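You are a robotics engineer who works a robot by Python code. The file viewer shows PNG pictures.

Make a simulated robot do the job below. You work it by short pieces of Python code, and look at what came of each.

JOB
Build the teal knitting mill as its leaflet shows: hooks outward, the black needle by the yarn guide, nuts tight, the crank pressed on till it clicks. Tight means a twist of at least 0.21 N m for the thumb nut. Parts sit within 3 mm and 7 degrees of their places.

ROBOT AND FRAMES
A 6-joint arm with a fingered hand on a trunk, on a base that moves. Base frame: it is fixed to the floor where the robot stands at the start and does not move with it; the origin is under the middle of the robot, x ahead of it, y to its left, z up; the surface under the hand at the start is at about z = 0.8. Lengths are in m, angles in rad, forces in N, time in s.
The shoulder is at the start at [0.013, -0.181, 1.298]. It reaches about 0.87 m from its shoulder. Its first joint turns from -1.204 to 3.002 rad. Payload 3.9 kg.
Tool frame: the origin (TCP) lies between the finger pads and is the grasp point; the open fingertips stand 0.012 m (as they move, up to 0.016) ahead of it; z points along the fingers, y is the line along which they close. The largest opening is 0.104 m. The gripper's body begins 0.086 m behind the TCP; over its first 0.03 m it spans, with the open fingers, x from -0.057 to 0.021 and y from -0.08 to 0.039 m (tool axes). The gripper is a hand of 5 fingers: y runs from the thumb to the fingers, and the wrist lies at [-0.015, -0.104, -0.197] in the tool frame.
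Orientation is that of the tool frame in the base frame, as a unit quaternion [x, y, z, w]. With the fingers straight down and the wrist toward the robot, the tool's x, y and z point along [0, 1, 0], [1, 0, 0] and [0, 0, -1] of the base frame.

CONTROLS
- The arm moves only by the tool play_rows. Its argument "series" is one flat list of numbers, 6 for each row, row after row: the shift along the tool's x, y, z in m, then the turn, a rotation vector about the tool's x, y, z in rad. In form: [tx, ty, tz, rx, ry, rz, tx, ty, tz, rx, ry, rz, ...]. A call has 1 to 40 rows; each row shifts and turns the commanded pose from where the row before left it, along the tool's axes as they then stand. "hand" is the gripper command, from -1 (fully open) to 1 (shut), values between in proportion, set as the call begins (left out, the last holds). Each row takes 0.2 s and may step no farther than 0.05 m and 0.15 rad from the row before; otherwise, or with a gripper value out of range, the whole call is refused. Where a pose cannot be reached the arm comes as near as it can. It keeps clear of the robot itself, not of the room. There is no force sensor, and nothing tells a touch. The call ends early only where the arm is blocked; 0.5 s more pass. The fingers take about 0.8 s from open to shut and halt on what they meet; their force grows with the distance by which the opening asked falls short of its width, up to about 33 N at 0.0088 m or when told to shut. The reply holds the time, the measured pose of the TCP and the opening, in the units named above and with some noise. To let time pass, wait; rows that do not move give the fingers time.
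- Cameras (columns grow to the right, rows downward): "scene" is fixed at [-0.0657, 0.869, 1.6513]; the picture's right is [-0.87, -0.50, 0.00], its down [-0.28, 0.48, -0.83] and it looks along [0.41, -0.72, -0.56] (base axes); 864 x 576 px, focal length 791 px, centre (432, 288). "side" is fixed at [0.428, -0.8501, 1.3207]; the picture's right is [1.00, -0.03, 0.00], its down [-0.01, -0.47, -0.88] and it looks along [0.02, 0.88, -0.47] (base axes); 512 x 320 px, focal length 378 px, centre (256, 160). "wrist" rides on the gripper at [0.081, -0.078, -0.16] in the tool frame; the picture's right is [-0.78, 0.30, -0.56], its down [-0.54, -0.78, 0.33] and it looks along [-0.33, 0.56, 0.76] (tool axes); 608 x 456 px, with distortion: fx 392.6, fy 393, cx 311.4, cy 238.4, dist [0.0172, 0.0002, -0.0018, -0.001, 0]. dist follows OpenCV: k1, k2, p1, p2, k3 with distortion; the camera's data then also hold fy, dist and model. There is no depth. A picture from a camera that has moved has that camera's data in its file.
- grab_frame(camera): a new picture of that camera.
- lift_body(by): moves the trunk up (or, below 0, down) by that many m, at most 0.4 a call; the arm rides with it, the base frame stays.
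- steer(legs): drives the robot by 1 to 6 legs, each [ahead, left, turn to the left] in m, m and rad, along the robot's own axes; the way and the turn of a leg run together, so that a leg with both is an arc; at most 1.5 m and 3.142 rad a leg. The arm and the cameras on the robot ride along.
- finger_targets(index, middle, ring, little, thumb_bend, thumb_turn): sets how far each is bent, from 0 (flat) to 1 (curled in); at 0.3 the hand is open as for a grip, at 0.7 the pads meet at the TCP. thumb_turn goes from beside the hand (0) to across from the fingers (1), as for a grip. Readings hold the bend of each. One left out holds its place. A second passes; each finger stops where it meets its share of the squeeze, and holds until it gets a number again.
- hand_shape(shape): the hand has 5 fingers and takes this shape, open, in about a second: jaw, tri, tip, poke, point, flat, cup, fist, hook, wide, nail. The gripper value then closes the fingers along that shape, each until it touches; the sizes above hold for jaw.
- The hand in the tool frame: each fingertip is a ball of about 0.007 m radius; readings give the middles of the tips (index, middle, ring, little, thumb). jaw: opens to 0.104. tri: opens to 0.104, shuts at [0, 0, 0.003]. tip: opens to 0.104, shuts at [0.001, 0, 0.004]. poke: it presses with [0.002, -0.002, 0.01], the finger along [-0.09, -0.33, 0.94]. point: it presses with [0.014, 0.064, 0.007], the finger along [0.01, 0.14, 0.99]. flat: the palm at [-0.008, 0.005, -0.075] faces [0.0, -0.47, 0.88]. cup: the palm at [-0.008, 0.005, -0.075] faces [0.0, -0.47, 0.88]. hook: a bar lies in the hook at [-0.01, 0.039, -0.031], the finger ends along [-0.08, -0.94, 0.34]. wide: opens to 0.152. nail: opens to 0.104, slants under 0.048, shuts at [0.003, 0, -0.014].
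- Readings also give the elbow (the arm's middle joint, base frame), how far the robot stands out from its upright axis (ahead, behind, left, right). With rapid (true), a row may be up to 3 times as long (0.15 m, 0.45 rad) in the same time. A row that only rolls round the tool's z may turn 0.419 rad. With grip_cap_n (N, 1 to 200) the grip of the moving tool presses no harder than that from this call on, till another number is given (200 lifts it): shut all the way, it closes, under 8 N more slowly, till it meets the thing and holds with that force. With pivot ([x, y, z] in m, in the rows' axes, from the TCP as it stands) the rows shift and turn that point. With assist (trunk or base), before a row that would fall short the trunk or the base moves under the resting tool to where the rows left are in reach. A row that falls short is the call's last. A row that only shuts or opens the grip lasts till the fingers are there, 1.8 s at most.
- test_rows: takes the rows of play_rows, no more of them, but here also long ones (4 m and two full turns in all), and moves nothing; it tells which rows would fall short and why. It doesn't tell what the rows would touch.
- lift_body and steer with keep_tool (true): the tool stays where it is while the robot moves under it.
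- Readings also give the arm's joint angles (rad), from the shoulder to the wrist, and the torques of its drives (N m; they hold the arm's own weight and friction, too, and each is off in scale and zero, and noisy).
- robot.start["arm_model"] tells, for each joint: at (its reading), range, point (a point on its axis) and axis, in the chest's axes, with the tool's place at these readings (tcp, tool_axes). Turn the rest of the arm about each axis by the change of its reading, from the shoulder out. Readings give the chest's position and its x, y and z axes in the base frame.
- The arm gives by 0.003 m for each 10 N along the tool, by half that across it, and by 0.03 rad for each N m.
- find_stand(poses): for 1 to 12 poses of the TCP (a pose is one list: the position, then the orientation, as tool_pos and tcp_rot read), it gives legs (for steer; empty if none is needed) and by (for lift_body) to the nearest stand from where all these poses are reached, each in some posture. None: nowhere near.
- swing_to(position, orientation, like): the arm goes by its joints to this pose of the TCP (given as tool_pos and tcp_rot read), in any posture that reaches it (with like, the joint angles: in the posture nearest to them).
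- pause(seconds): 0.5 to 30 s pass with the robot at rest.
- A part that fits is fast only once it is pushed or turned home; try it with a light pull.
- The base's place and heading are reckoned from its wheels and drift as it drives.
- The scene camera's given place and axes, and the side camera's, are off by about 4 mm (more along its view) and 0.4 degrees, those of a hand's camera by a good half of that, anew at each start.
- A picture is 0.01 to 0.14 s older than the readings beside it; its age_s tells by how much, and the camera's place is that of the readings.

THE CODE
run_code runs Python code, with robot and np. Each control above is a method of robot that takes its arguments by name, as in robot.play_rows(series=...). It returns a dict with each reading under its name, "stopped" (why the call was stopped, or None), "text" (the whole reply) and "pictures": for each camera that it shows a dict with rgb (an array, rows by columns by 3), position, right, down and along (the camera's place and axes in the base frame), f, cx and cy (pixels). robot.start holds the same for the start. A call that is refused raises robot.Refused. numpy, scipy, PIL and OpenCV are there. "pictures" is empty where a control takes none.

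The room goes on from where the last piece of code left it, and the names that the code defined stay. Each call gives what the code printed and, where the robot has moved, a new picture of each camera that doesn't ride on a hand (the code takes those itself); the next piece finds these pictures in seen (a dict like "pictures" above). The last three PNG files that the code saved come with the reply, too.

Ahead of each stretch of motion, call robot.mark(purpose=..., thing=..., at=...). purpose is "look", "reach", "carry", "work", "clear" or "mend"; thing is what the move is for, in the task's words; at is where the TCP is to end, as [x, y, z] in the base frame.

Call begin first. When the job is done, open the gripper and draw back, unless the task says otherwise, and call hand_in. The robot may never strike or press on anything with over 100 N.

Request:
begin()

```text
The code runs in /workdir/runs/start0.
time: 0.0
tool_pos: [0.3836, -0.2406, 1.0669]
tcp_rot: [0.707, 0.707, 0.001, -0.001]
gripper_width: 0.1036
shape: jaw
bend: [0.3, 0.3, 0.3, 0.3, 0.3, 0.97]
fingertips: [[0.0057, 0.0584, 0.0032], [-0.011, 0.0584, 0.0039], [-0.028, 0.0579, 0.0003], [-0.043, 0.0568, -0.0193], [0.0005, -0.0586, 0.0021]]
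joint angles: [0.288, 0.922, 0.0, 2.292, -2.299, 1.674, -2.587]
joint torques: [10.01, 8.09, -0.41, 1.8, 0.15, -0.95, 0.08]
elbow: [0.0967, -0.4454, 1.1124]
trunk travel left (down, up): [-0.4, 0.057]
robot x, y, heading: [-0.0011, 0.0017, -0.001]
stands out: [0.459, 0.284, 0.284, 0.529]
chest position: [-0.0274, -0.0034, 1.2968]
chest axes: [[0.9999, 0.0, -0.01], [0.0, 1.0, 0.0032], [0.01, -0.0032, 0.9999]]
at 0 s; pictures: scene, side
```

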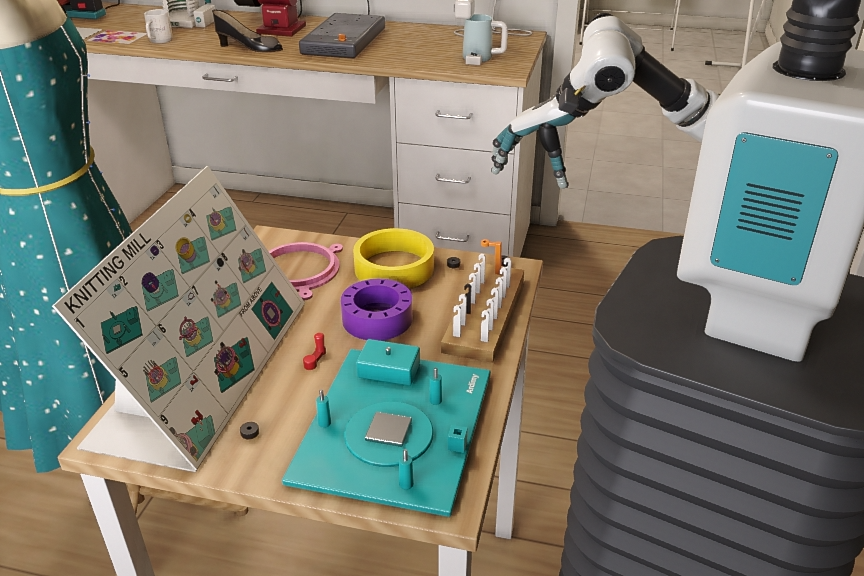

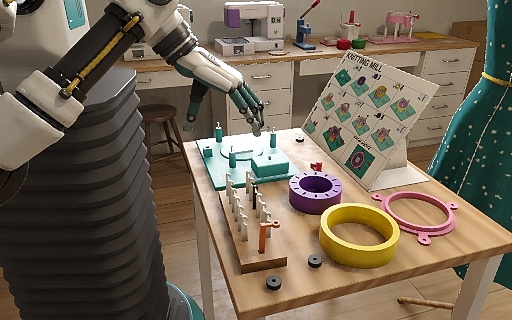

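```python
import numpy as np, json
from PIL import Image
for k,v in robot.start.items():
    if k not in('pictures','text'): print(k, v)
for k,p in robot.start['pictures'].items():
    print(k,{a:b for a,b in p.items() if a!='rgb'})
r=robot.grab_frame(camera='wrist')
print(r['text'])
p=r['pictures']['wrist']
print({a:b for a,b in p.items() if a!='rgb'})
Image.fromarray(p['rgb']).resize((1216,912),Image.LANCZOS).save('w.png')
s=robot.start['pictures']['scene']['rgb']
Image.fromarray(s[150:490,40:320]).resize((1120,1360),Image.LANCZOS).save('leaf.png')
Image.fromarray(s[210:530,230:560]).resize((1320,1280),Image.LANCZOS).save('parts.png')
```

```text
stopped None
time 0.0
tool_pos [0.3836, -0.2406, 1.0669]
tcp_rot [0.707, 0.707, 0.001, -0.001]
gripper_width 0.1036
shape jaw
bend [0.3, 0.3, 0.3, 0.3, 0.3, 0.97]
fingertips [[0.0057, 0.0584, 0.0032], [-0.011, 0.0584, 0.0039], [-0.028, 0.0579, 0.0003], [-0.043, 0.0568, -0.0193], [0.0005, -0.0586, 0.0021]]
joint angles [0.288, 0.922, 0.0, 2.292, -2.299, 1.674, -2.587]
joint torques [10.01, 8.09, -0.41, 1.8, 0.15, -0.95, 0.08]
elbow [0.0967, -0.4454, 1.1124]
trunk travel left (down, up) [-0.4, 0.057]
robot x, y, heading [-0.0011, 0.0017, -0.001]
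stands out [0.459, 0.284, 0.284, 0.529]
chest position [-0.0274, -0.0034, 1.2968]
chest axes [[0.9999, 0.0, -0.01], [0.0, 1.0, 0.0032], [0.01, -0.0032, 0.9999]]
arm_model {'at': [0.28746, 0.92136, 0.0, 2.29197, -2.29947, 1.67412, -2.58623], 'range': [[-1.15192, 2.96706], [-0.40143, 2.56563], [0.0, 0.0], [0.03491, 2.51327], [-2.86234, 2.86234], [-2.00713, 2.00713], [-3.00197, 3.00197]], 'point': [[0.0396, -0.1074, 0.0014], [0.0396, -0.1771, 0.0016], [0.0566, -0.2563, -0.0557], [0.125, -0.4412, -0.1809], [0.2067, -0.408, -0.1307], [0.3059, -0.2469, -0.0283], [0.3395, -0.2471, -0.0719]], 'axis': [[0.0, -1.0, 0.0032], [-0.9589, -0.0009, -0.2838], [0.0, 0.0, 0.0], [-0.2261, -0.6023, 0.7656], [0.6069, 0.5277, 0.5943], [-0.418, 0.8479, -0.3261], [0.6098, -0.0042, -0.7926]], 'slides': [False, False, False, False, False, False, False], 'tcp': [0.4123, -0.2329, -0.2246], 'tool_axes': [[-0.0001, 1.0, -0.0054], [0.9999, 0.0001, 0.01], [0.01, -0.0054, -0.9999]]}
scene {'position': array([-0.0657,  0.869 ,  1.6513]), 'right': array([-0.867 , -0.4983,  0.    ]), 'down': array([-0.2785,  0.4845, -0.8293]), 'along': array([ 0.4132, -0.719 , -0.5589]), 'f': 791.3, 'cx': 432.0, 'cy': 288.0, 'age_s': 0.086}
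wrist {'position': array([ 0.303 , -0.1588,  1.2236]), 'right': array([ 0.2957, -0.7769,  0.5558]), 'down': array([-0.7774, -0.5339, -0.3327]), 'along': array([ 0.5552, -0.3337, -0.7618]), 'f': 392.6, 'cx': 311.4, 'cy': 238.4, 'fy': 393.0, 'dist': array([ 0.0172,  0.0002, -0.0018, -0.001 ,  0.    ]), 'model': 'radial', 'age_s': 0.055}
side {'position': array([ 0.428 , -0.8501,  1.3207]), 'right': array([ 0.9997, -0.0254,  0.    ]), 'down': array([-0.0119, -0.4669, -0.8842]), 'along': array([ 0.0225,  0.8839, -0.4671]), 'f': 377.8, 'cx': 256.0, 'cy': 160.0, 'age_s': 0.101}
taken
{'position': array([ 0.303 , -0.1588,  1.2236]), 'right': array([ 0.2957, -0.7769,  0.5558]), 'down': array([-0.7774, -0.5339, -0.3327]), 'along': array([ 0.5552, -0.3337, -0.7618]), 'f': 392.6, 'cx': 311.4, 'cy': 238.4, 'fy': 393.0, 'dist': array([ 0.0172,  0.0002, -0.0018, -0.001 ,  0.    ]), 'model': 'radial', 'age_s': 0.055}
at 0 s; pictures: w.png, leaf.png, parts.png
```

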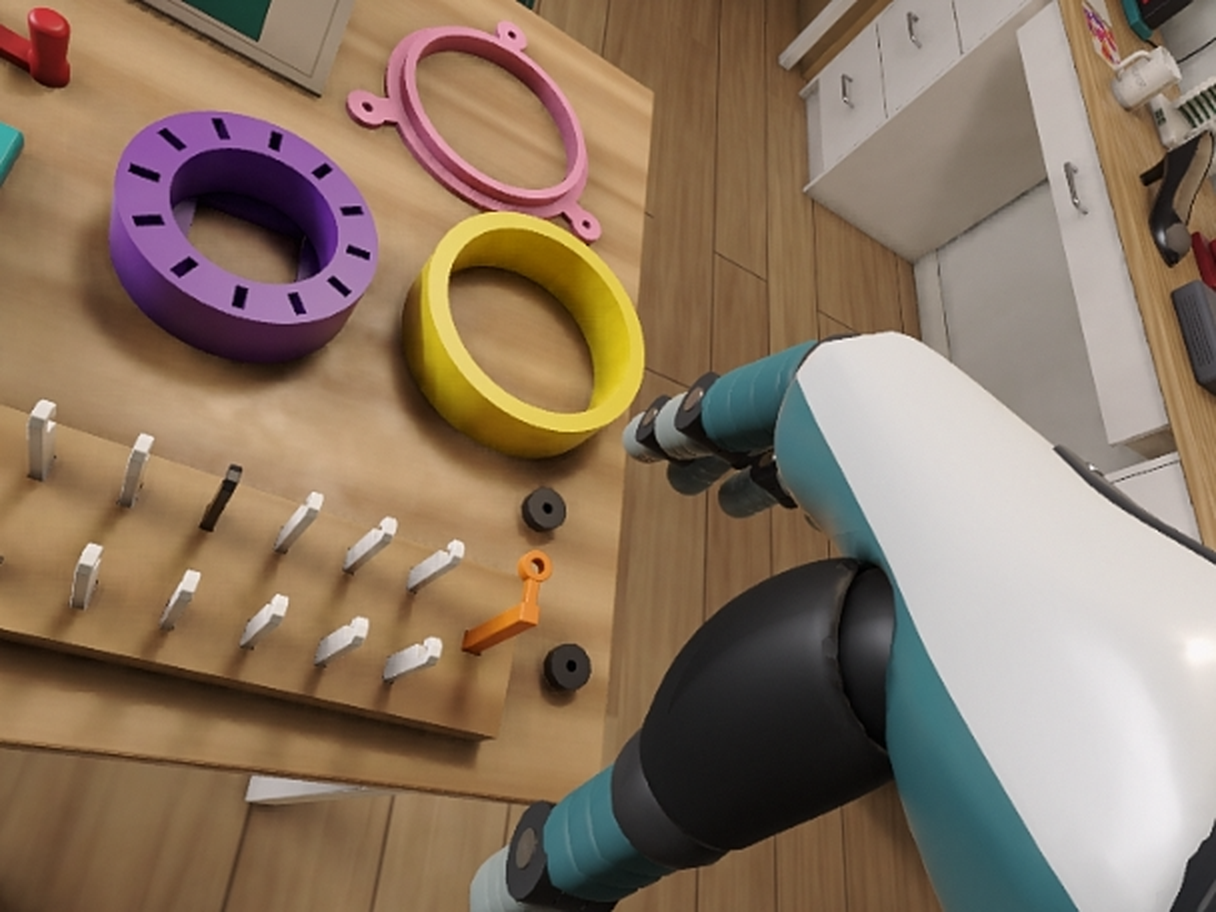

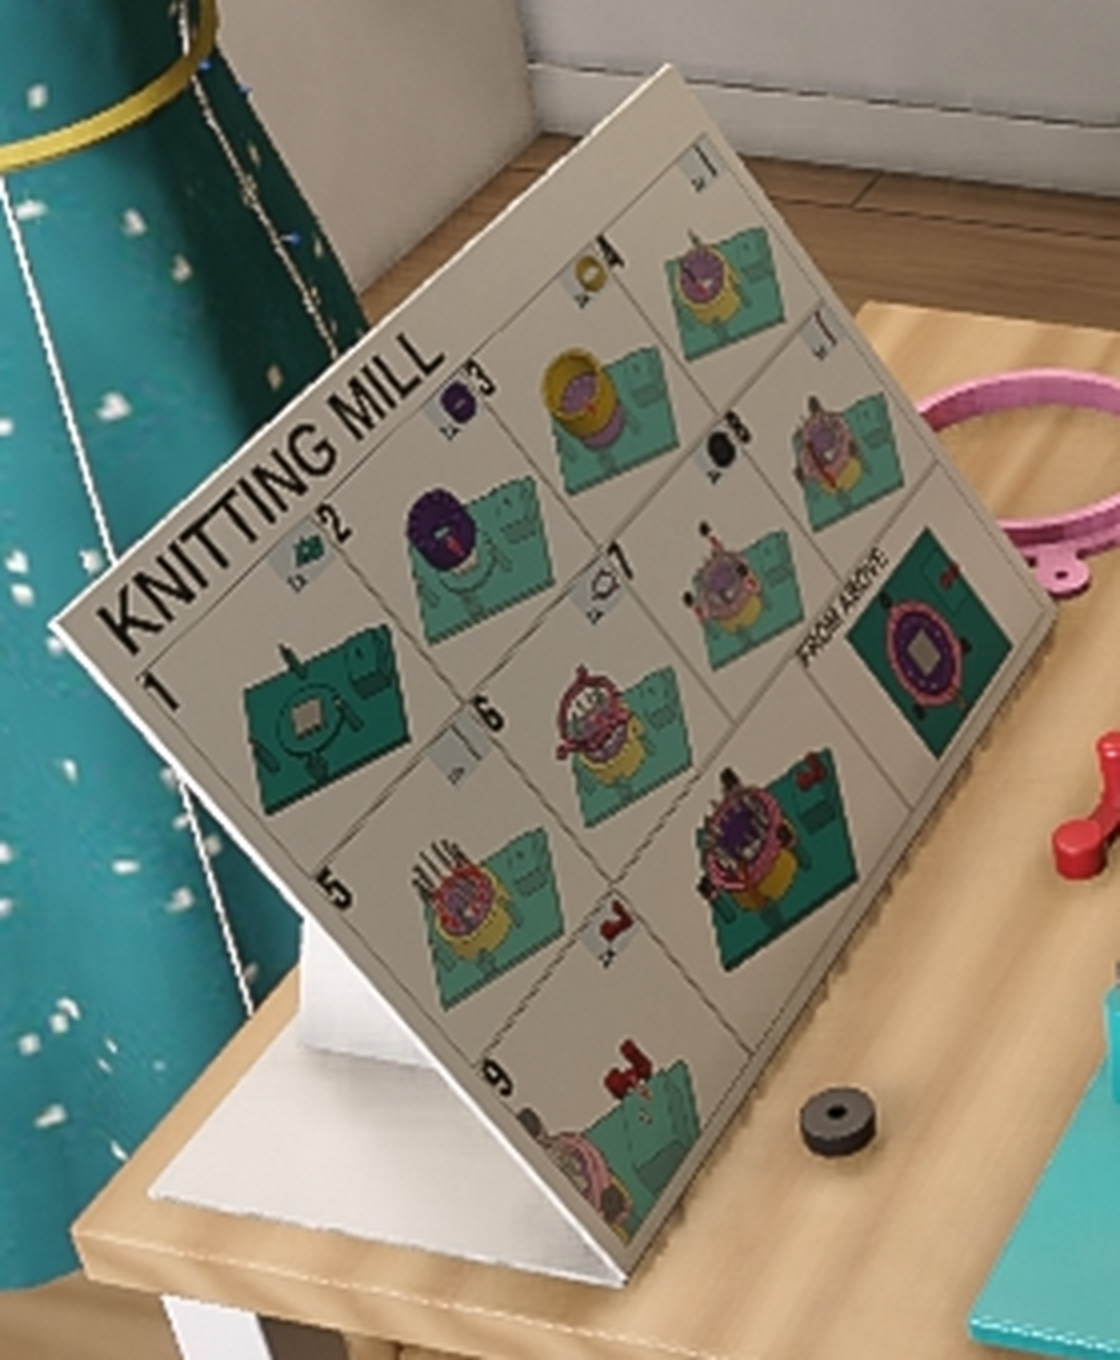

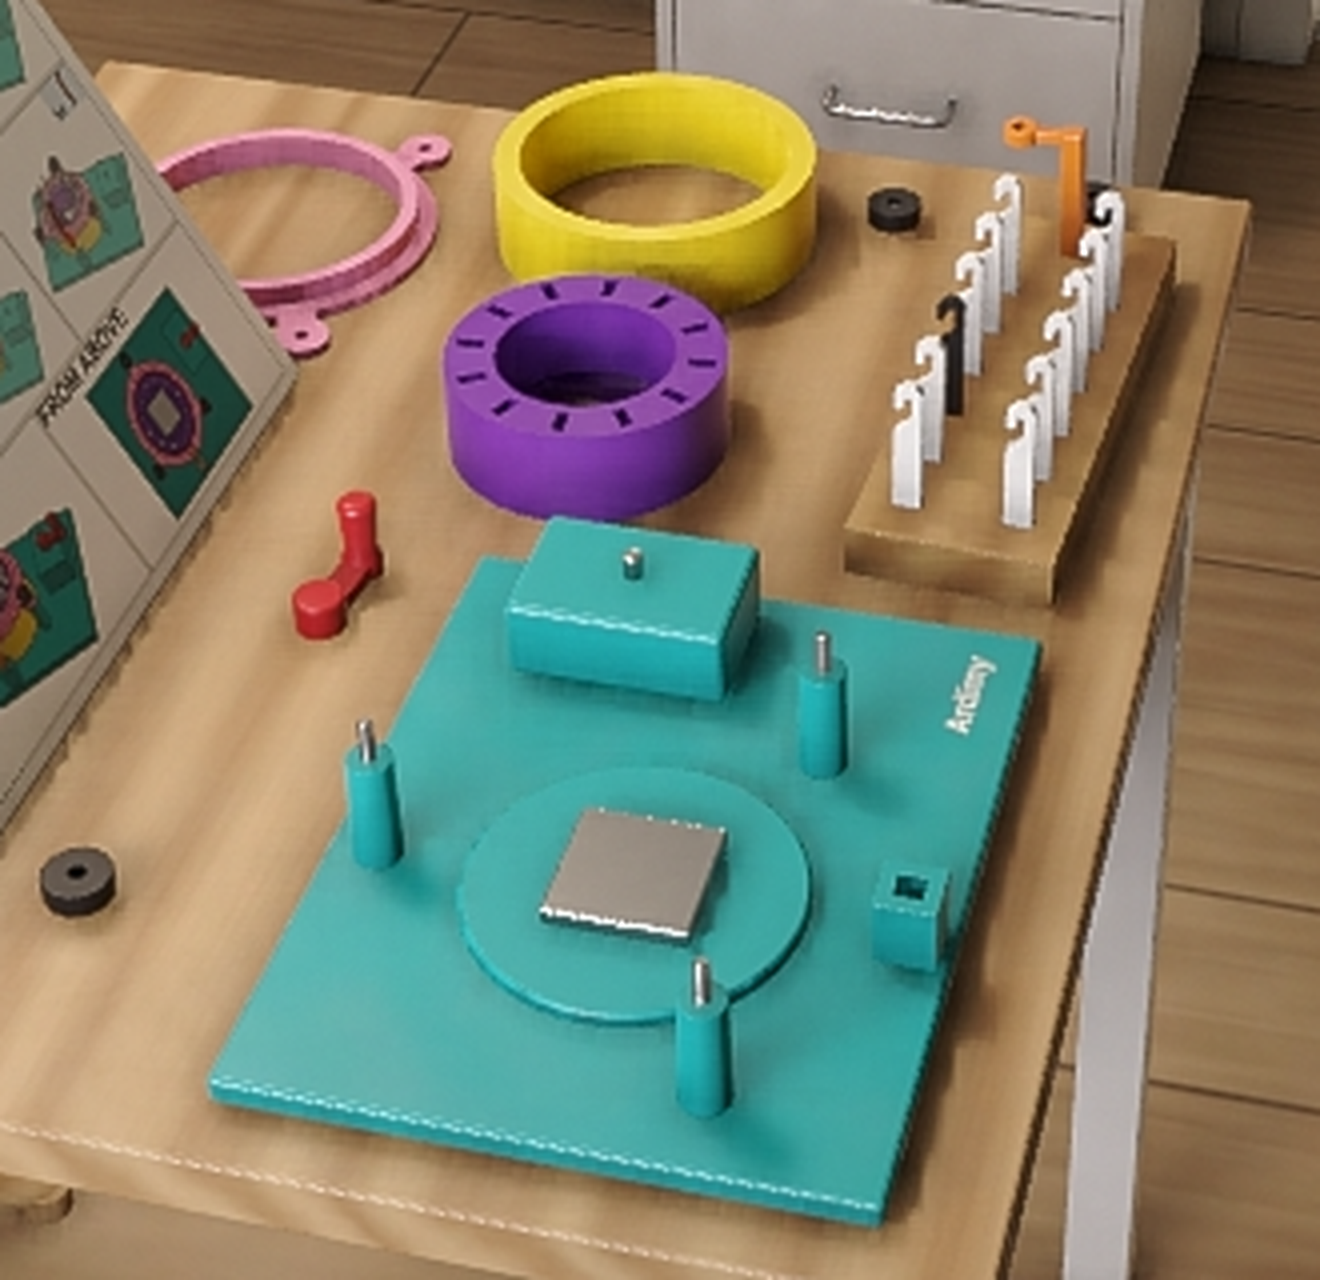

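```python
import cv2, time
from scipy.spatial.transform import Rotation as Rot
from scipy.optimize import least_squares
from PIL import ImageDraw
def camR(p): return np.array([p['right'],p['down'],p['along']],float)
def Kof(p): return np.array([[p['f'],0,p['cx']],[0,p.get('fy',p['f']),p['cy']],[0,0,1.]])
def Dof(p): return np.array(p['dist'],float) if p.get('dist') is not None else np.zeros(5)
def proj(p,X):
    X=np.atleast_2d(np.array(X,float))
    c=(X-np.array(p['position']))@camR(p).T
    uv,_=cv2.projectPoints(c.reshape(-1,1,3),np.zeros(3),np.zeros(3),Kof(p),Dof(p))
    return uv.reshape(-1,2)
def ray(p,uv):
    uv=np.atleast_2d(np.array(uv,float))
    n=cv2.undistortPoints(uv.reshape(-1,1,2),Kof(p),Dof(p)).reshape(-1,2)
    d=np.c_[n,np.ones(len(n))]@np.linalg.inv(camR(p)).T
    return d/np.linalg.norm(d,axis=1)[:,None]
def onz(p,uv,z):
    d=ray(p,uv);o=np.array(p['position'])
    return o+d*((z-o[2])/d[:,2])[:,None]
def tri(obs):
    A=np.zeros((3,3));b=np.zeros(3)
    for p,uv in obs:
        d=ray(p,uv)[0];M=np.eye(3)-np.outer(d,d);A+=M;b+=M@np.array(p['position'])
    X=np.linalg.solve(A,b)
    return X,[np.round(proj(p,X)[0]-np.array(uv),1) for p,uv in obs]
def grab(c,n=1):
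    ps=[robot.grab_frame(camera=c)['pictures'][c] for i in range(n)]
    p=dict(ps[-1]);p['rgb']=np.mean([q['rgb'].astype(float) for q in ps],0).round().astype(np.uint8)
    return p
def crop(p,box,s,name,pts=None,grid=None,lines=None,gamma=1.0):
    x0,y0,x1,y1=[int(round(b)) for b in box]
    img=p['rgb'] if isinstance(p,dict) else p
    if gamma!=1: img=(255*(img/255.)**gamma).astype(np.uint8)
    im=Image.fromarray(img).crop((x0,y0,x1,y1)).resize((int((x1-x0)*s),int((y1-y0)*s)),Image.BICUBIC)
    d=ImageDraw.Draw(im)
    T=lambda u,v:((u-x0+.5)*s-.5,(v-y0+.5)*s-.5)
    if grid:
        for u in range((x0//grid+1)*grid,x1,grid):
            a=T(u,0)[0]; d.line([(a,0),(a,10)],fill=(255,255,0)); d.text((a+2,10),str(u),fill=(255,255,0))
        for v in range((y0//grid+1)*grid,y1,grid):
            a=T(0,v)[1]; d.line([(0,a),(10,a)],fill=(255,255,0)); d.text((12,a-5),str(v),fill=(255,255,0))
    if pts is not None:
        for u,v in pts:
            a,b=T(u,v); d.ellipse([a-2,b-2,a+2,b+2],outline=(255,0,0))
    if lines is not None:
        for L in lines:
            col=(0,255,0)
            if isinstance(L,tuple): L,col=L
            d.line([T(u,v) for u,v in L],fill=col,width=1)
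    im.save(name); return im
S0=grab('scene',6); D0=grab('side',6); W0=grab('wrist',6)
# rectify leaflet
src=np.float32([[53.5,306],[206.5,166],[304,303],[196,470.5]])
dst=np.float32([[0,0],[1400,0],[1400,1100],[0,1100]])
H=cv2.getPerspectiveTransform(src,dst)
Image.fromarray(cv2.warpPerspective(S0['rgb'],H,(1400,1100),flags=cv2.INTER_CUBIC)).save('leaf.png')
crop(D0,(170,40,480,320),4,'side.png',grid=20)
crop(S0,(230,210,560,530),4,'parts.png',grid=20)
```

```text
at 0 s; pictures: leaf.png, side.png, parts.png
```

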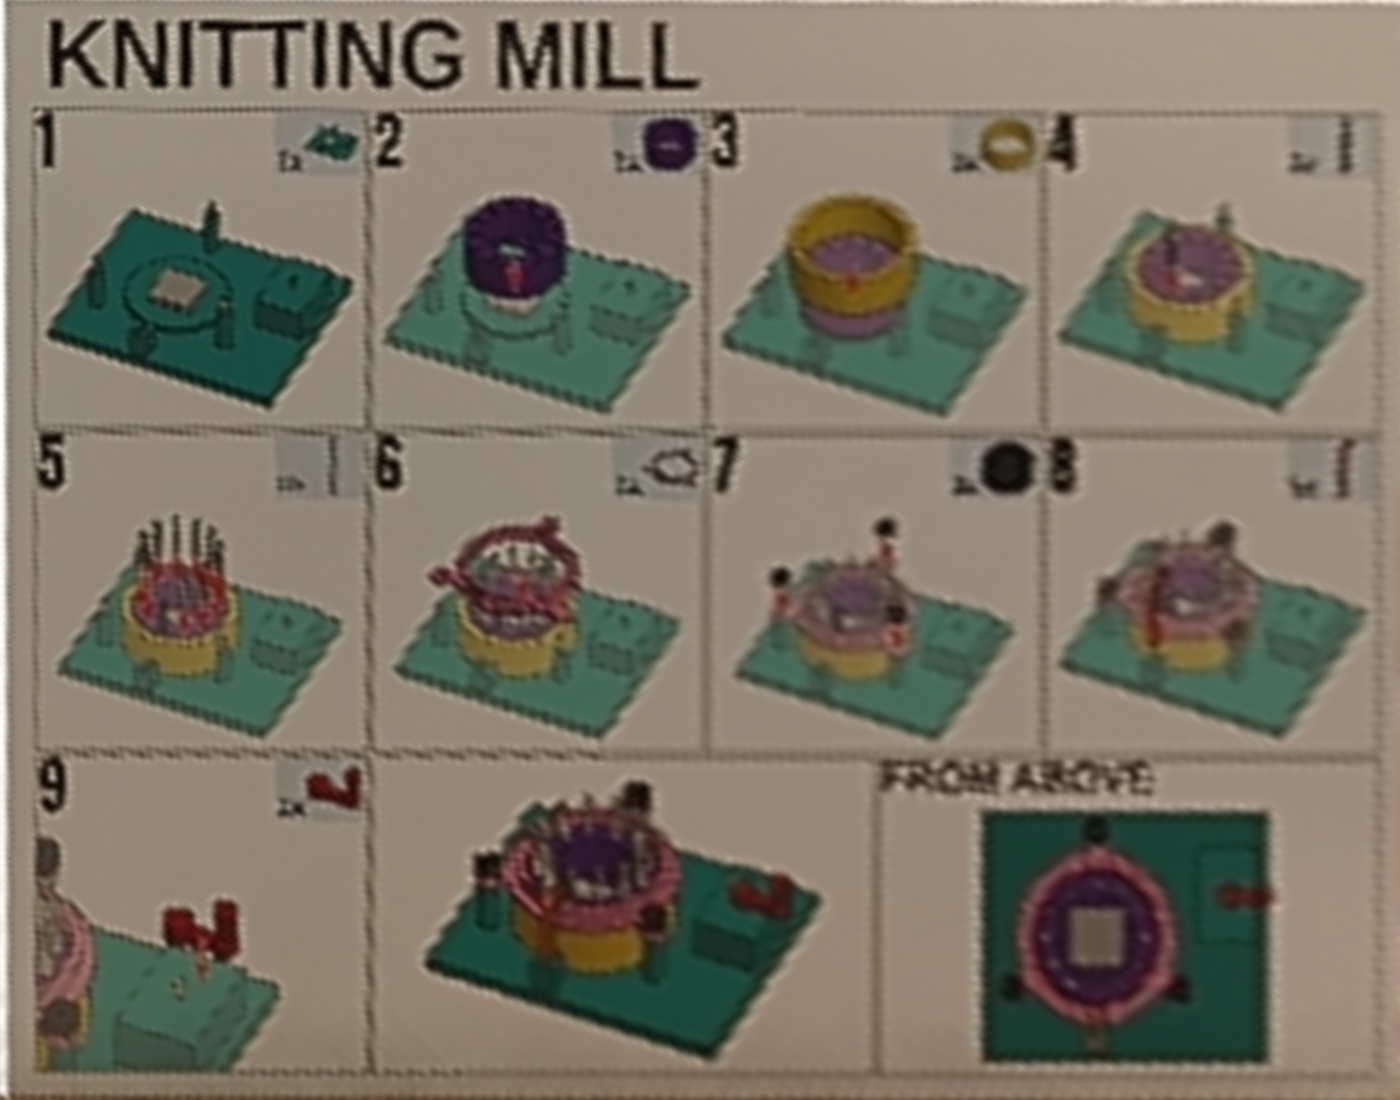

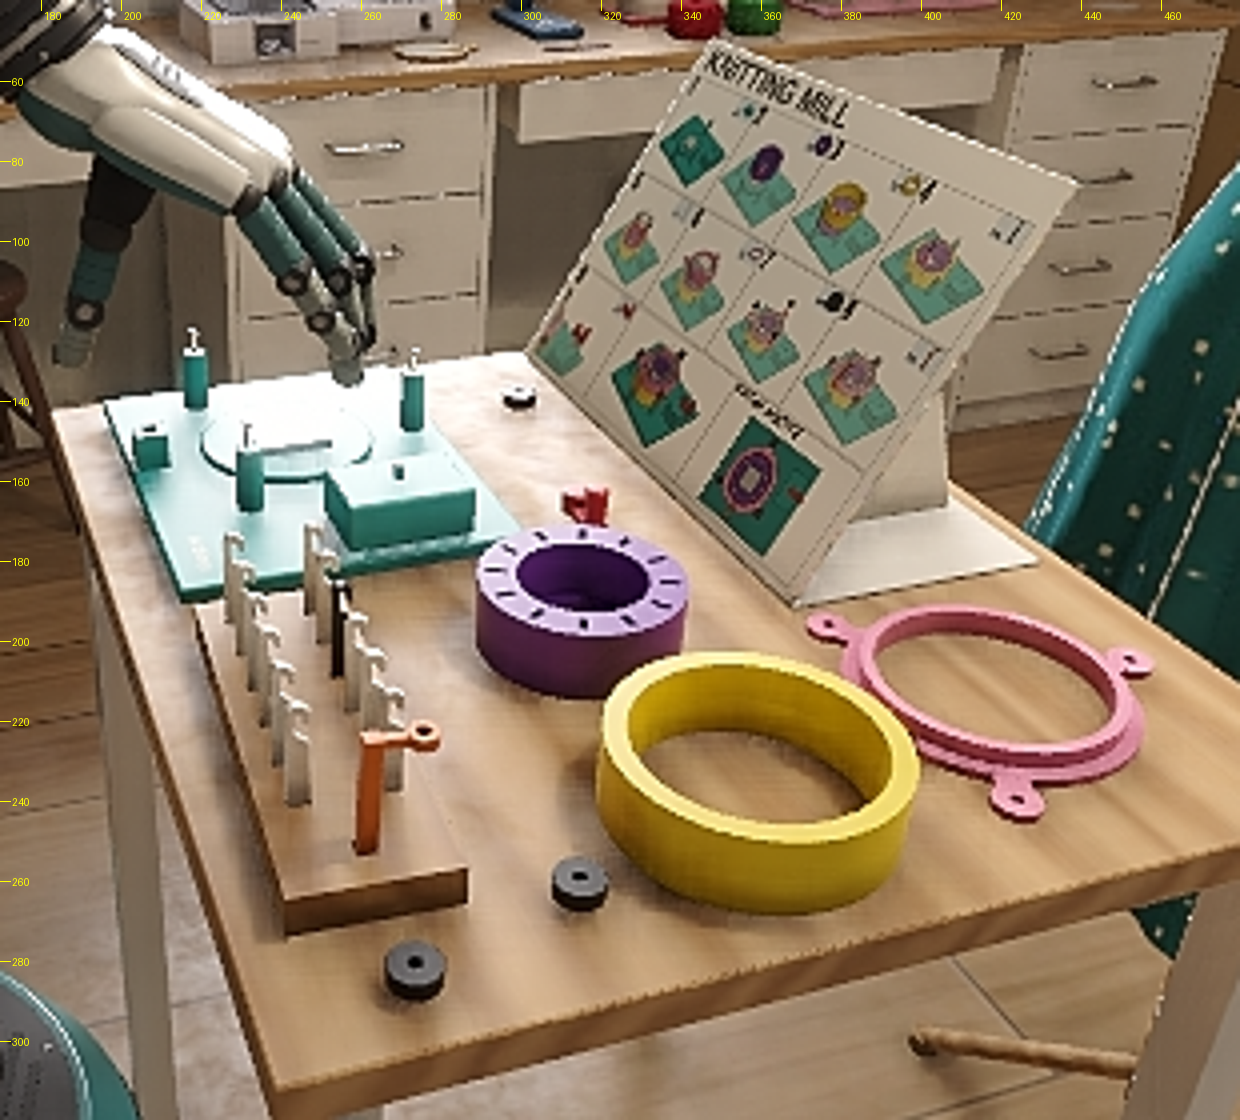

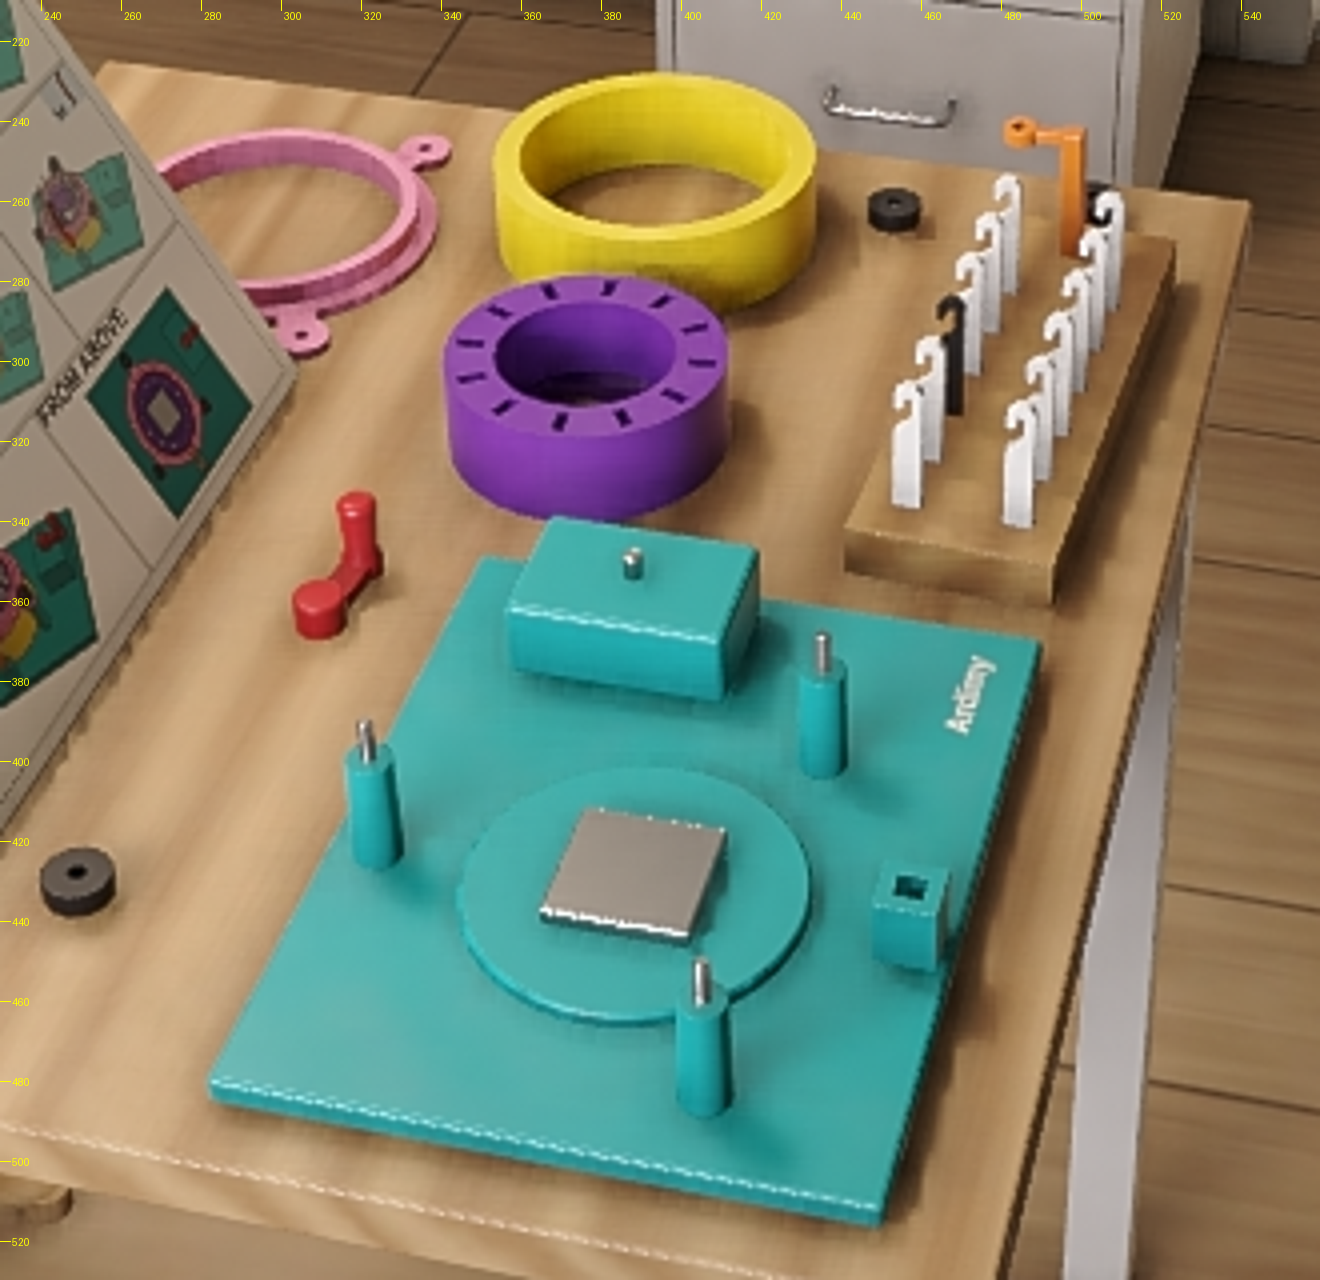

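```python
sc=lambda x,y:(230+(x+.5)/4-.5,210+(y+.5)/4-.5)
sd=lambda x,y:(170+(x+.5)/4-.5,40+(y+.5)/4-.5)
wr=lambda x,y:((x+.5)/2-.5,(y+.5)/2-.5)
F={
'studA(far)':[(S0,sc(364,722)),(D0,sd(415,350))],
'studB(left)':[(S0,sc(701,961)),(D0,sd(193,330))],
'studC(right)':[(S0,sc(822,635)),(D0,sd(247,424))],
'shaft':[(S0,sc(633,553)),(D0,sd(398,466))],
'socket':[(S0,sc(911,886)),(D0,sd(150,428))],
'nut1':[(S0,sc(77,872)),(D0,sd(519,393))],
'nut2':[(S0,sc(894,201)),(D0,sd(580,876)),(W0,wr(548,511))],
'nut3':[(D0,sd(415,962)),(W0,wr(571,667))],
'guide eye':[(S0,sc(1020,126)),(D0,sd(424,731)),(W0,wr(537,566))],
'pinkA':[(S0,sc(301,334)),(D0,sd(828,624)),(W0,wr(367,107))],
'pinkB':[(S0,sc(426,148)),(D0,sd(1017,799)),(W0,wr(588,225))],
'pinkC':[(D0,sd(1128,659)),(W0,wr(511,35))],
'plate c1':[(S0,sc(1041,640)),(D0,sd(182,587))],
'plate c2':[(S0,sc(880,1210)),(D0,sd(104,401))],
'rack c':[(S0,sc(1175,240)),(D0,sd(286,901)),(W0,wr(497,738))],
'table c':[(S0,sc(1249,202)),(D0,sd(275,1090))],
'crank top':[(S0,sc(356,502)),(D0,sd(597,490)),(W0,wr(50,18))],
'leaf br':[(S0,(304,303)),(D0,sd(795,605)),(W0,wr(320,95))],
'leaf tr':[(S0,(206.5,166)),(D0,sd(1078,183))],
'leaf tl':[(S0,(53.5,306)),(D0,sd(710,40))],
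'leaf bl':[(S0,(196,470.5)),(D0,sd(525,352))],
'black top':[(S0,sc(950,298)),(D0,sd(341,582)),(W0,wr(235,468))],
}
P={}
for k,o in F.items():
    X,e=tri(o);P[k]=X;print(k,X.round(4),e)
crop(W0,(0,0,340,400),4,'w.png',grid=20)
```

```text
studA(far) [0.5084 0.1921 0.8818] [array([1.3, 1. ]), array([ 0.7, -0.4])]
studB(left) [0.34   0.2328 0.8823] [array([1.1, 0.5]), array([ 0.5, -0.2])]
studC(right) [0.3876 0.0661 0.8823] [array([1.6, 0.8]), array([ 0.9, -0.4])]
shaft [0.4885 0.0402 0.8633] [array([1.9, 1.2]), array([ 1.2, -0.6])]
socket [0.3133 0.1341 0.8466] [array([0.8, 0.3]), array([ 0.4, -0.1])]
nut1 [0.5986 0.2566 0.8167] [array([1.7, 1.3]), array([ 0.8, -0.6])]
nut2 [ 0.5535 -0.301   0.818 ] [array([2.2, 3.7]), array([-0.3, -1.1]), array([ 5.3, -4.1])]
nut3 [ 0.4693 -0.3514  0.8111] [array([-1.5,  0.6]), array([ 0.7, -2.4])]
guide eye [ 0.4784 -0.2825  0.8922] [array([2., 4.]), array([-0.3, -1.5]), array([ 6.8, -4.3])]
pinkA [ 0.7461 -0.0723  0.8086] [array([1.9, 3.8]), array([ 0. , -0.9]), array([ 4.3, -2.7])]
pinkB [ 0.7943 -0.2398  0.8086] [array([1.8, 3.4]), array([ 0.5, -0.9]), array([ 3.2, -2.3])]
pinkC [ 0.9155 -0.1107  0.8018] [array([-0.4,  0.5]), array([ 0.4, -1. ])]
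plate c1 [ 0.3472 -0.0409  0.8202] [array([0.7, 0.3]), array([ 0.5, -0.2])]
plate c2 [0.2647 0.2457 0.8168] [array([0.5, 0.2]), array([ 0.2, -0.1])]
rack c [ 0.4131 -0.3229  0.828 ] [array([2. , 3.7]), array([-0.5, -1.9]), array([ 6.8, -4.4])]
table c [ 0.4131 -0.4141  0.8074] [array([1.6, 0.5]), array([ 1.9, -0.7])]
crank top [0.6211 0.0492 0.8398] [array([1.9, 3.3]), array([-0.1, -1. ]), array([ 5.5, -1.9])]
leaf br [ 0.731  -0.0479  0.8066] [array([1.3, 3.6]), array([-0.7, -0.7]), array([ 5.3, -2.8])]
leaf tr [ 0.8764 -0.0061  1.0686] [array([1.4, 2.4]), array([ 1.4, -1.7])]
leaf tl [0.7584 0.3966 1.0672] [array([1.8, 2.5]), array([ 0.8, -1. ])]
leaf bl [0.6148 0.3546 0.8095] [array([0.6, 0.5]), array([ 0.2, -0.2])]
black top [ 0.4434 -0.1443  0.8897] [array([1.7, 3.2]), array([-0. , -1.6]), array([ 6.9, -2.5])]
at 0 s; pictures: w.png
```

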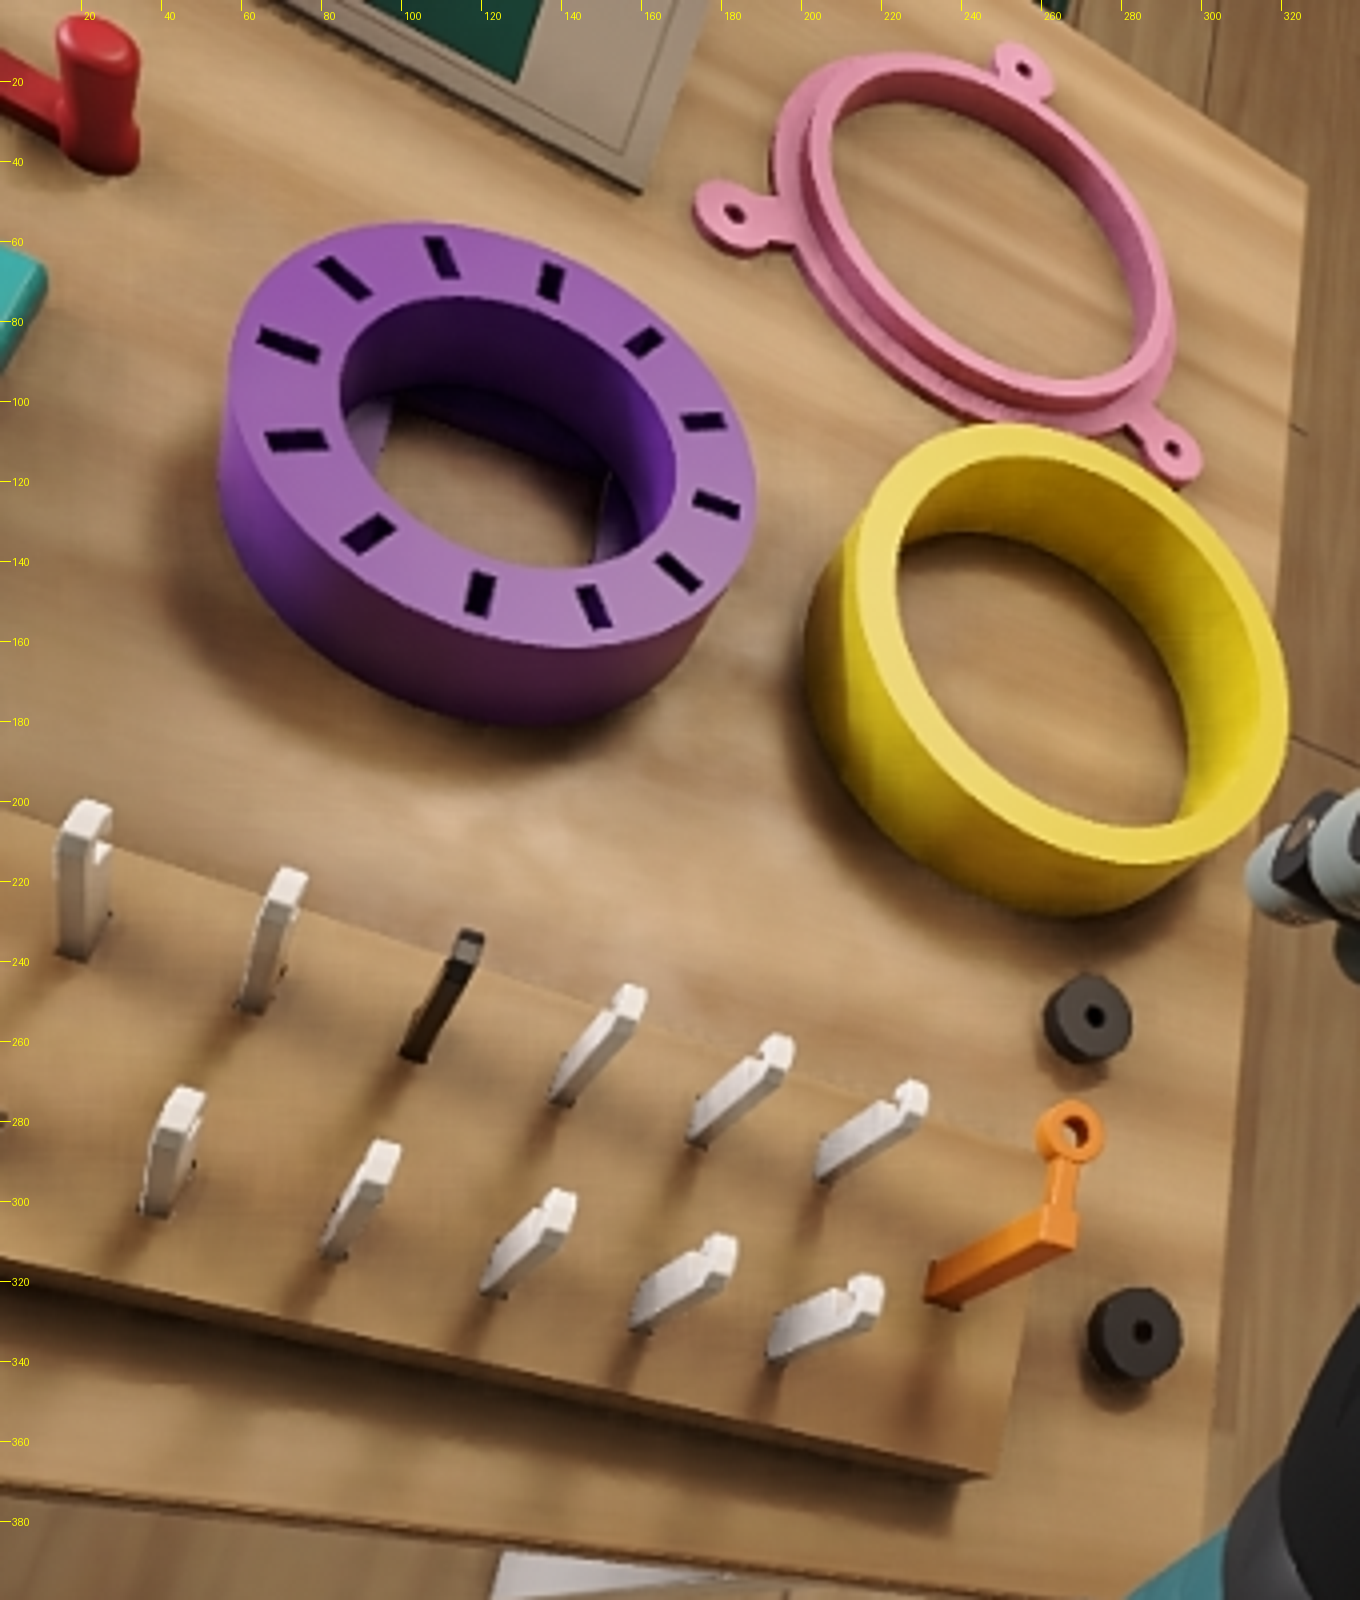

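```python
AM=robot.start['arm_model']
q_at=np.array(AM['at']);PT=np.array(AM['point']);AX=np.array(AM['axis']);RG=np.array(AM['range'])
T0=np.eye(4);T0[:3,:3]=Rot.from_matrix(np.array(AM['tool_axes']).T).as_matrix();T0[:3,3]=AM['tcp']
JI=[0,1,3,4,5,6]
def chestT(r):
    T=np.eye(4);T[:3,:3]=Rot.from_matrix(np.array(r['chest axes']).T).as_matrix();T[:3,3]=r['chest position'];return T
CH=chestT(robot.start)
def fk(q,C=None,jac=False):
    T=(CH if C is None else C).copy();ax=[];pt=[]
    for i in JI:
        a=AX[i]/np.linalg.norm(AX[i])
        ax.append(T[:3,:3]@a);pt.append(T[:3,:3]@PT[i]+T[:3,3])
        th=q[i]-q_at[i];K=np.array([[0,-a[2],a[1]],[a[2],0,-a[0]],[-a[1],a[0],0]])
        R=np.eye(3)+np.sin(th)*K+(1-np.cos(th))*K@K
        M=np.eye(4);M[:3,:3]=R;M[:3,3]=PT[i]-R@PT[i];T=T@M
    T=T@T0
    if jac:
        J=np.array([np.r_[np.cross(a,T[:3,3]-p),a] for a,p in zip(ax,pt)]).T
        return T,J,np.array(pt)
    return T
def ik(p,R,q0,C=None,it=40):
    q=np.array(q0,float)
    for k in range(it):
        T,J,_=fk(q,C,True)
        e=np.r_[p-T[:3,3],cv2.Rodrigues(R@T[:3,:3].T)[0].ravel()]
        if np.linalg.norm(e)<1e-4:break
        dq=J.T@np.linalg.solve(J@J.T+1e-4*np.eye(6),e)
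        dq*=min(1,0.3/np.abs(dq).max())
        q[JI]+=dq;q=np.clip(q,RG[:,0],RG[:,1])
    return q,np.linalg.norm(e)
Rd=np.array([[0,1,0],[1,0,0],[0,0,-1.]]).T
def RY(yaw,pitch=0,roll=0):
    # yaw: heading (deg) of tool y; pitch about tool x, roll about tool y
    return Rot.from_euler('z',yaw,degrees=True).as_matrix()@Rd@Rot.from_euler('XY',[pitch,roll],degrees=True).as_matrix()
print(fk(q_at).round(4))
def yawrange(p,C=None,pitch=0):
    q,e=ik(np.array(p),RY(0,pitch),q_at,C,100)
    out=[]
    for s in(-1,1):
        qq=q.copy();y=0
        while abs(y)<270:
            q2,e=ik(np.array(p),RY(y+5*s,pitch),qq,C)
            if e>1e-3 or np.abs(q2-qq).max()>0.6:break
            y+=5*s;qq=q2
        out.append((y,qq.round(2).tolist()))
    return out
for dz in(0,-0.1):
  C=CH.copy();C[2,3]+=dz
  for n,p in dict(mill=(0.412,0.164,0.90),rack1=(0.385,-0.09,0.88),rack2=(0.47,-0.25,0.88),purple=(0.575,-0.085,0.84),yellow=(0.65,-0.23,0.83),pink=(0.82,-0.14,0.81),nut1=(0.6,0.257,0.81),nut3=(0.47,-0.35,0.81),studB=(0.34,0.233,0.88)).items():
    print(dz,n,yawrange(p,C))
```

```text
[[-1.0000e-04  1.0000e+00  0.0000e+00  3.8260e-01]
 [ 1.0000e+00  1.0000e-04 -2.2000e-03 -2.3560e-01]
 [-2.2000e-03 -0.0000e+00 -1.0000e+00  1.0673e+00]
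 [ 0.0000e+00  0.0000e+00  0.0000e+00  1.0000e+00]]
0 mill [(0, [-0.25, -0.4, 0.0, 2.15, -2.86, 1.48, -3.0]), (0, [-0.25, -0.4, 0.0, 2.15, -2.86, 1.48, -3.0])]
0 rack1 [(0, [-0.11, -0.04, 0.0, 2.21, -2.86, 1.47, -3.0]), (0, [-0.11, -0.04, 0.0, 2.21, -2.86, 1.47, -3.0])]
0 rack2 [(-10, [0.12, 0.47, 0.0, 1.84, -2.83, 1.3, -2.85]), (0, [0.12, 0.52, 0.0, 1.79, -2.67, 1.23, -3.0])]
0 purple [(0, [0.42, -0.03, 0.0, 1.41, -2.86, 1.19, -3.0]), (0, [0.42, -0.03, 0.0, 1.41, -2.86, 1.19, -3.0])]
0 yellow [(0, [0.7, 0.23, 0.0, 0.81, -2.85, 0.88, -3.0]), (0, [0.7, 0.23, 0.0, 0.81, -2.85, 0.88, -3.0])]
0 pink [(0, [1.13, 0.06, 0.0, 0.13, -2.85, 0.6, -3.0]), (0, [1.13, 0.06, 0.0, 0.13, -2.85, 0.6, -3.0])]
0 nut1 [(0, [1.2, -0.4, 0.0, 0.03, -2.86, 0.7, -2.39]), (0, [1.2, -0.4, 0.0, 0.03, -2.86, 0.7, -2.39])]
0 nut3 [(0, [0.08, 0.66, 0.0, 1.43, -2.42, 0.89, -3.0]), (0, [0.08, 0.66, 0.0, 1.43, -2.42, 0.89, -3.0])]
0 studB [(0, [-1.15, -0.4, 0.0, 2.51, -2.86, 2.01, -3.0]), (0, [-1.15, -0.4, 0.0, 2.51, -2.86, 2.01, -3.0])]
-0.1 mill [(0, [-0.5, -0.4, 0.0, 2.51, -2.86, 2.01, -3.0]), (0, [-0.5, -0.4, 0.0, 2.51, -2.86, 2.01, -3.0])]
-0.1 rack1 [(0, [0.07, -0.06, 0.0, 2.4, -2.86, 1.85, -3.0]), (0, [0.07, -0.06, 0.0, 2.4, -2.86, 1.85, -3.0])]
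-0.1 rack2 [(-15, [0.28, 0.53, 0.0, 2.01, -2.8, 1.63, -2.72]), (0, [0.27, 0.62, 0.0, 1.94, -2.57, 1.49, -2.93])]
-0.1 purple [(0, [0.5, -0.04, 0.0, 1.62, -2.86, 1.49, -3.0]), (0, [0.5, -0.04, 0.0, 1.62, -2.86, 1.49, -3.0])]
-0.1 yellow [(0, [0.72, 0.26, 0.0, 1.11, -2.86, 1.19, -3.0]), (0, [0.72, 0.26, 0.0, 1.11, -2.86, 1.19, -3.0])]
-0.1 pink [(0, [1.25, 0.06, 0.0, 0.13, -2.86, 0.74, -3.0]), (0, [1.25, 0.06, 0.0, 0.13, -2.86, 0.74, -3.0])]
-0.1 nut1 [(0, [1.31, -0.4, 0.0, 0.15, -2.86, 0.85, -2.4]), (0, [1.31, -0.4, 0.0, 0.15, -2.86, 0.85, -2.4])]
-0.1 nut3 [(-30, [0.16, 0.71, 0.0, 1.8, -2.8, 1.39, -2.49]), (0, [0.12, 0.83, 0.0, 1.66, -2.35, 1.1, -3.0])]
-0.1 studB [(0, [-1.15, -0.4, 0.0, 2.51, -2.86, 2.01, -3.0]), (0, [-1.15, -0.4, 0.0, 2.51, -2.86, 2.01, -3.0])]
at 0 s; pictures: none, as the robot has not moved
```

```python
def allik(p,R,C=None,n=30,seed=0):
    rs=np.random.RandomState(seed);S=[]
    for k in range(n):
        q0=RG[:,0]+(RG[:,1]-RG[:,0])*rs.rand(7)
        q,e=ik(np.array(p),R,q0,C,60)
        if e<1e-3 and not any(np.abs(q-s).max()<0.05 for s in S):S.append(q)
    return S
print([s.round(2) for s in allik(fk(q_at)[:3,3],RY(0),n=60)])
def sweep(p,q,y0,C=None,pitch=0):
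    out=[]
    for s in(-1,1):
        qq=q.copy();y=y0
        while abs(y-y0)<360:
            q2,e=ik(np.array(p),RY(y+5*s,pitch),qq,C,15)
            if e>1e-3 or np.abs(q2-qq).max()>0.6:break
            y+=5*s;qq=q2
        out.append((y,qq[JI].round(2).tolist()))
    return out
PL=dict(mill=(0.412,0.164,0.90),rack1=(0.385,-0.09,0.88),rack2=(0.47,-0.25,0.88),purple=(0.575,-0.085,0.84),yellow=(0.65,-0.23,0.83),pink=(0.77,-0.14,0.81),nut1=(0.6,0.257,0.81),nut3=(0.47,-0.35,0.81),studB=(0.34,0.233,0.88))
for dz in(0,-0.15):
  C=CH.copy();C[2,3]+=dz
  for n,p in PL.items():
    S=allik(p,RY(30),C,n=14)
    if not S: print(dz,n,'none')
    for s in S: print(dz,n,s[JI].round(2),sweep(p,s,30,C))
```

```text
[array([ 0.29,  0.92,  0.  ,  2.29, -2.3 ,  1.67, -2.58])]
0 mill none
0 rack1 [-0.05  0.15  2.04 -2.71  1.39  2.72] [(20, [-0.08, 0.1, 2.1, -2.86, 1.38, 2.87]), (110, [0.33, 0.13, 1.5, -2.35, 1.98, 1.43])]
0 rack2 [ 0.18  0.57  1.58 -2.24  1.19  2.59] [(15, [0.14, 0.56, 1.7, -2.44, 1.17, 2.94]), (120, [0.7, 0.38, 0.84, -2.36, 2.0, 0.91])]
0 rack2 [ 0.16  0.29  1.88  0.57 -1.42 -0.39] [(-115, [0.53, -0.18, 1.19, -0.77, -1.98, 1.9]), (100, [0.54, 0.29, 1.38, 0.96, -1.98, -1.54])]
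0 purple [ 0.48  0.06  1.2  -2.73  1.12  2.53] [(25, [0.46, 0.05, 1.24, -2.8, 1.11, 2.64]), (90, [0.97, 0.09, 0.26, -2.43, 1.35, 1.29])]
0 purple [ 0.47 -0.21  1.31  0.11 -1.2  -0.5 ] [(-35, [0.47, -0.4, 1.07, -0.85, -1.13, 0.92]), (95, [0.99, -0.07, 0.47, 0.61, -1.49, -1.66])]
0 yellow [ 0.87  0.26  0.39 -2.38  0.87  2.07] [(0, [0.69, 0.23, 0.82, -2.85, 0.88, 2.94]), (35, [0.95, 0.26, 0.22, -2.31, 0.86, 1.89])]
0 yellow [ 0.82  0.1   0.72  0.48 -1.02 -0.72] [(-60, [0.96, -0.12, 0.24, -0.78, -1.04, 1.5]), (40, [0.95, 0.12, 0.49, 0.61, -1.03, -0.99])]
0 pink none
0 nut1 none
0 nut3 [ 0.18  0.65  1.19 -1.98  0.99  2.2 ] [(5, [0.09, 0.66, 1.39, -2.33, 0.88, 2.89]), (105, [0.89, 0.51, 0.17, -2.37, 1.64, 0.67])]
0 nut3 [ 0.15  0.51  1.56  0.85 -1.14 -0.58] [(-165, [1.01, 0.11, 0.16, -0.16, -1.76, 2.79]), (115, [0.96, 0.34, 0.32, 0.66, -1.77, -2.35])]
0 studB none
-0.15 mill none
-0.15 rack1 [ 0.27  0.2   2.27 -2.62  1.88  2.96] [(25, [0.26, 0.17, 2.3, -2.7, 1.9, 3.0]), (80, [0.43, 0.23, 1.9, -2.16, 2.0, 2.24])]
-0.15 rack2 [ 0.4   0.71  1.79 -2.14  1.5   2.84] [(25, [0.39, 0.72, 1.83, -2.19, 1.5, 2.94]), (90, [0.67, 0.53, 1.3, -1.98, 1.99, 1.72])]
-0.15 rack2 [ 0.37  0.4   2.11  0.71 -1.78 -0.15] [(-85, [0.57, -0.24, 1.64, -0.96, -2.0, 1.09]), (80, [0.58, 0.46, 1.79, 1.23, -2.0, -0.86])]
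-0.15 purple [ 0.62  0.07  1.5  -2.76  1.53  2.69] [(25, [0.6, 0.06, 1.53, -2.83, 1.53, 2.77]), (120, [1.32, 0.06, 0.08, -2.59, 1.76, 0.98])]
-0.15 purple [ 0.61 -0.25  1.59  0.05 -1.61 -0.42] [(5, [0.57, -0.38, 1.58, -0.33, -1.49, -0.08]), (125, [1.32, -0.11, 0.3, 0.56, -1.9, -1.97])]
-0.15 yellow [ 0.86  0.32  0.93 -2.5   1.31  2.41] [(5, [0.77, 0.29, 1.17, -2.79, 1.31, 2.94]), (65, [1.27, 0.31, 0.09, -2.39, 1.34, 1.54])]
-0.15 yellow [ 0.84  0.12  1.17  0.42 -1.44 -0.52] [(-90, [1.26, -0.16, 0.14, -0.69, -1.53, 1.81]), (65, [1.14, 0.17, 0.62, 0.69, -1.55, -1.22])]
-0.15 pink none
-0.15 nut1 none
-0.15 nut3 [ 0.24  0.88  1.51 -1.92  1.21  2.54] [(15, [0.18, 0.91, 1.63, -2.08, 1.15, 2.91]), (100, [0.72, 0.62, 0.89, -2.09, 1.99, 1.18])]
-0.15 nut3 [ 0.19  0.74  1.9   0.99 -1.37 -0.26] [(-100, [0.52, 0.04, 1.47, -0.67, -2.0, 1.44]), (90, [0.6, 0.58, 1.41, 1.24, -1.99, -1.36])]
-0.15 nut3 [-0.94  2.47  1.57 -2.4  -0.31 -1.84] [(10, [-0.9, 2.41, 1.64, -1.87, -0.07, -2.15]), (65, [-1.08, 2.56, 1.3, -2.6, -0.82, -2.05])]
-0.15 studB none
at 0 s; pictures: none, as the robot has not moved
```

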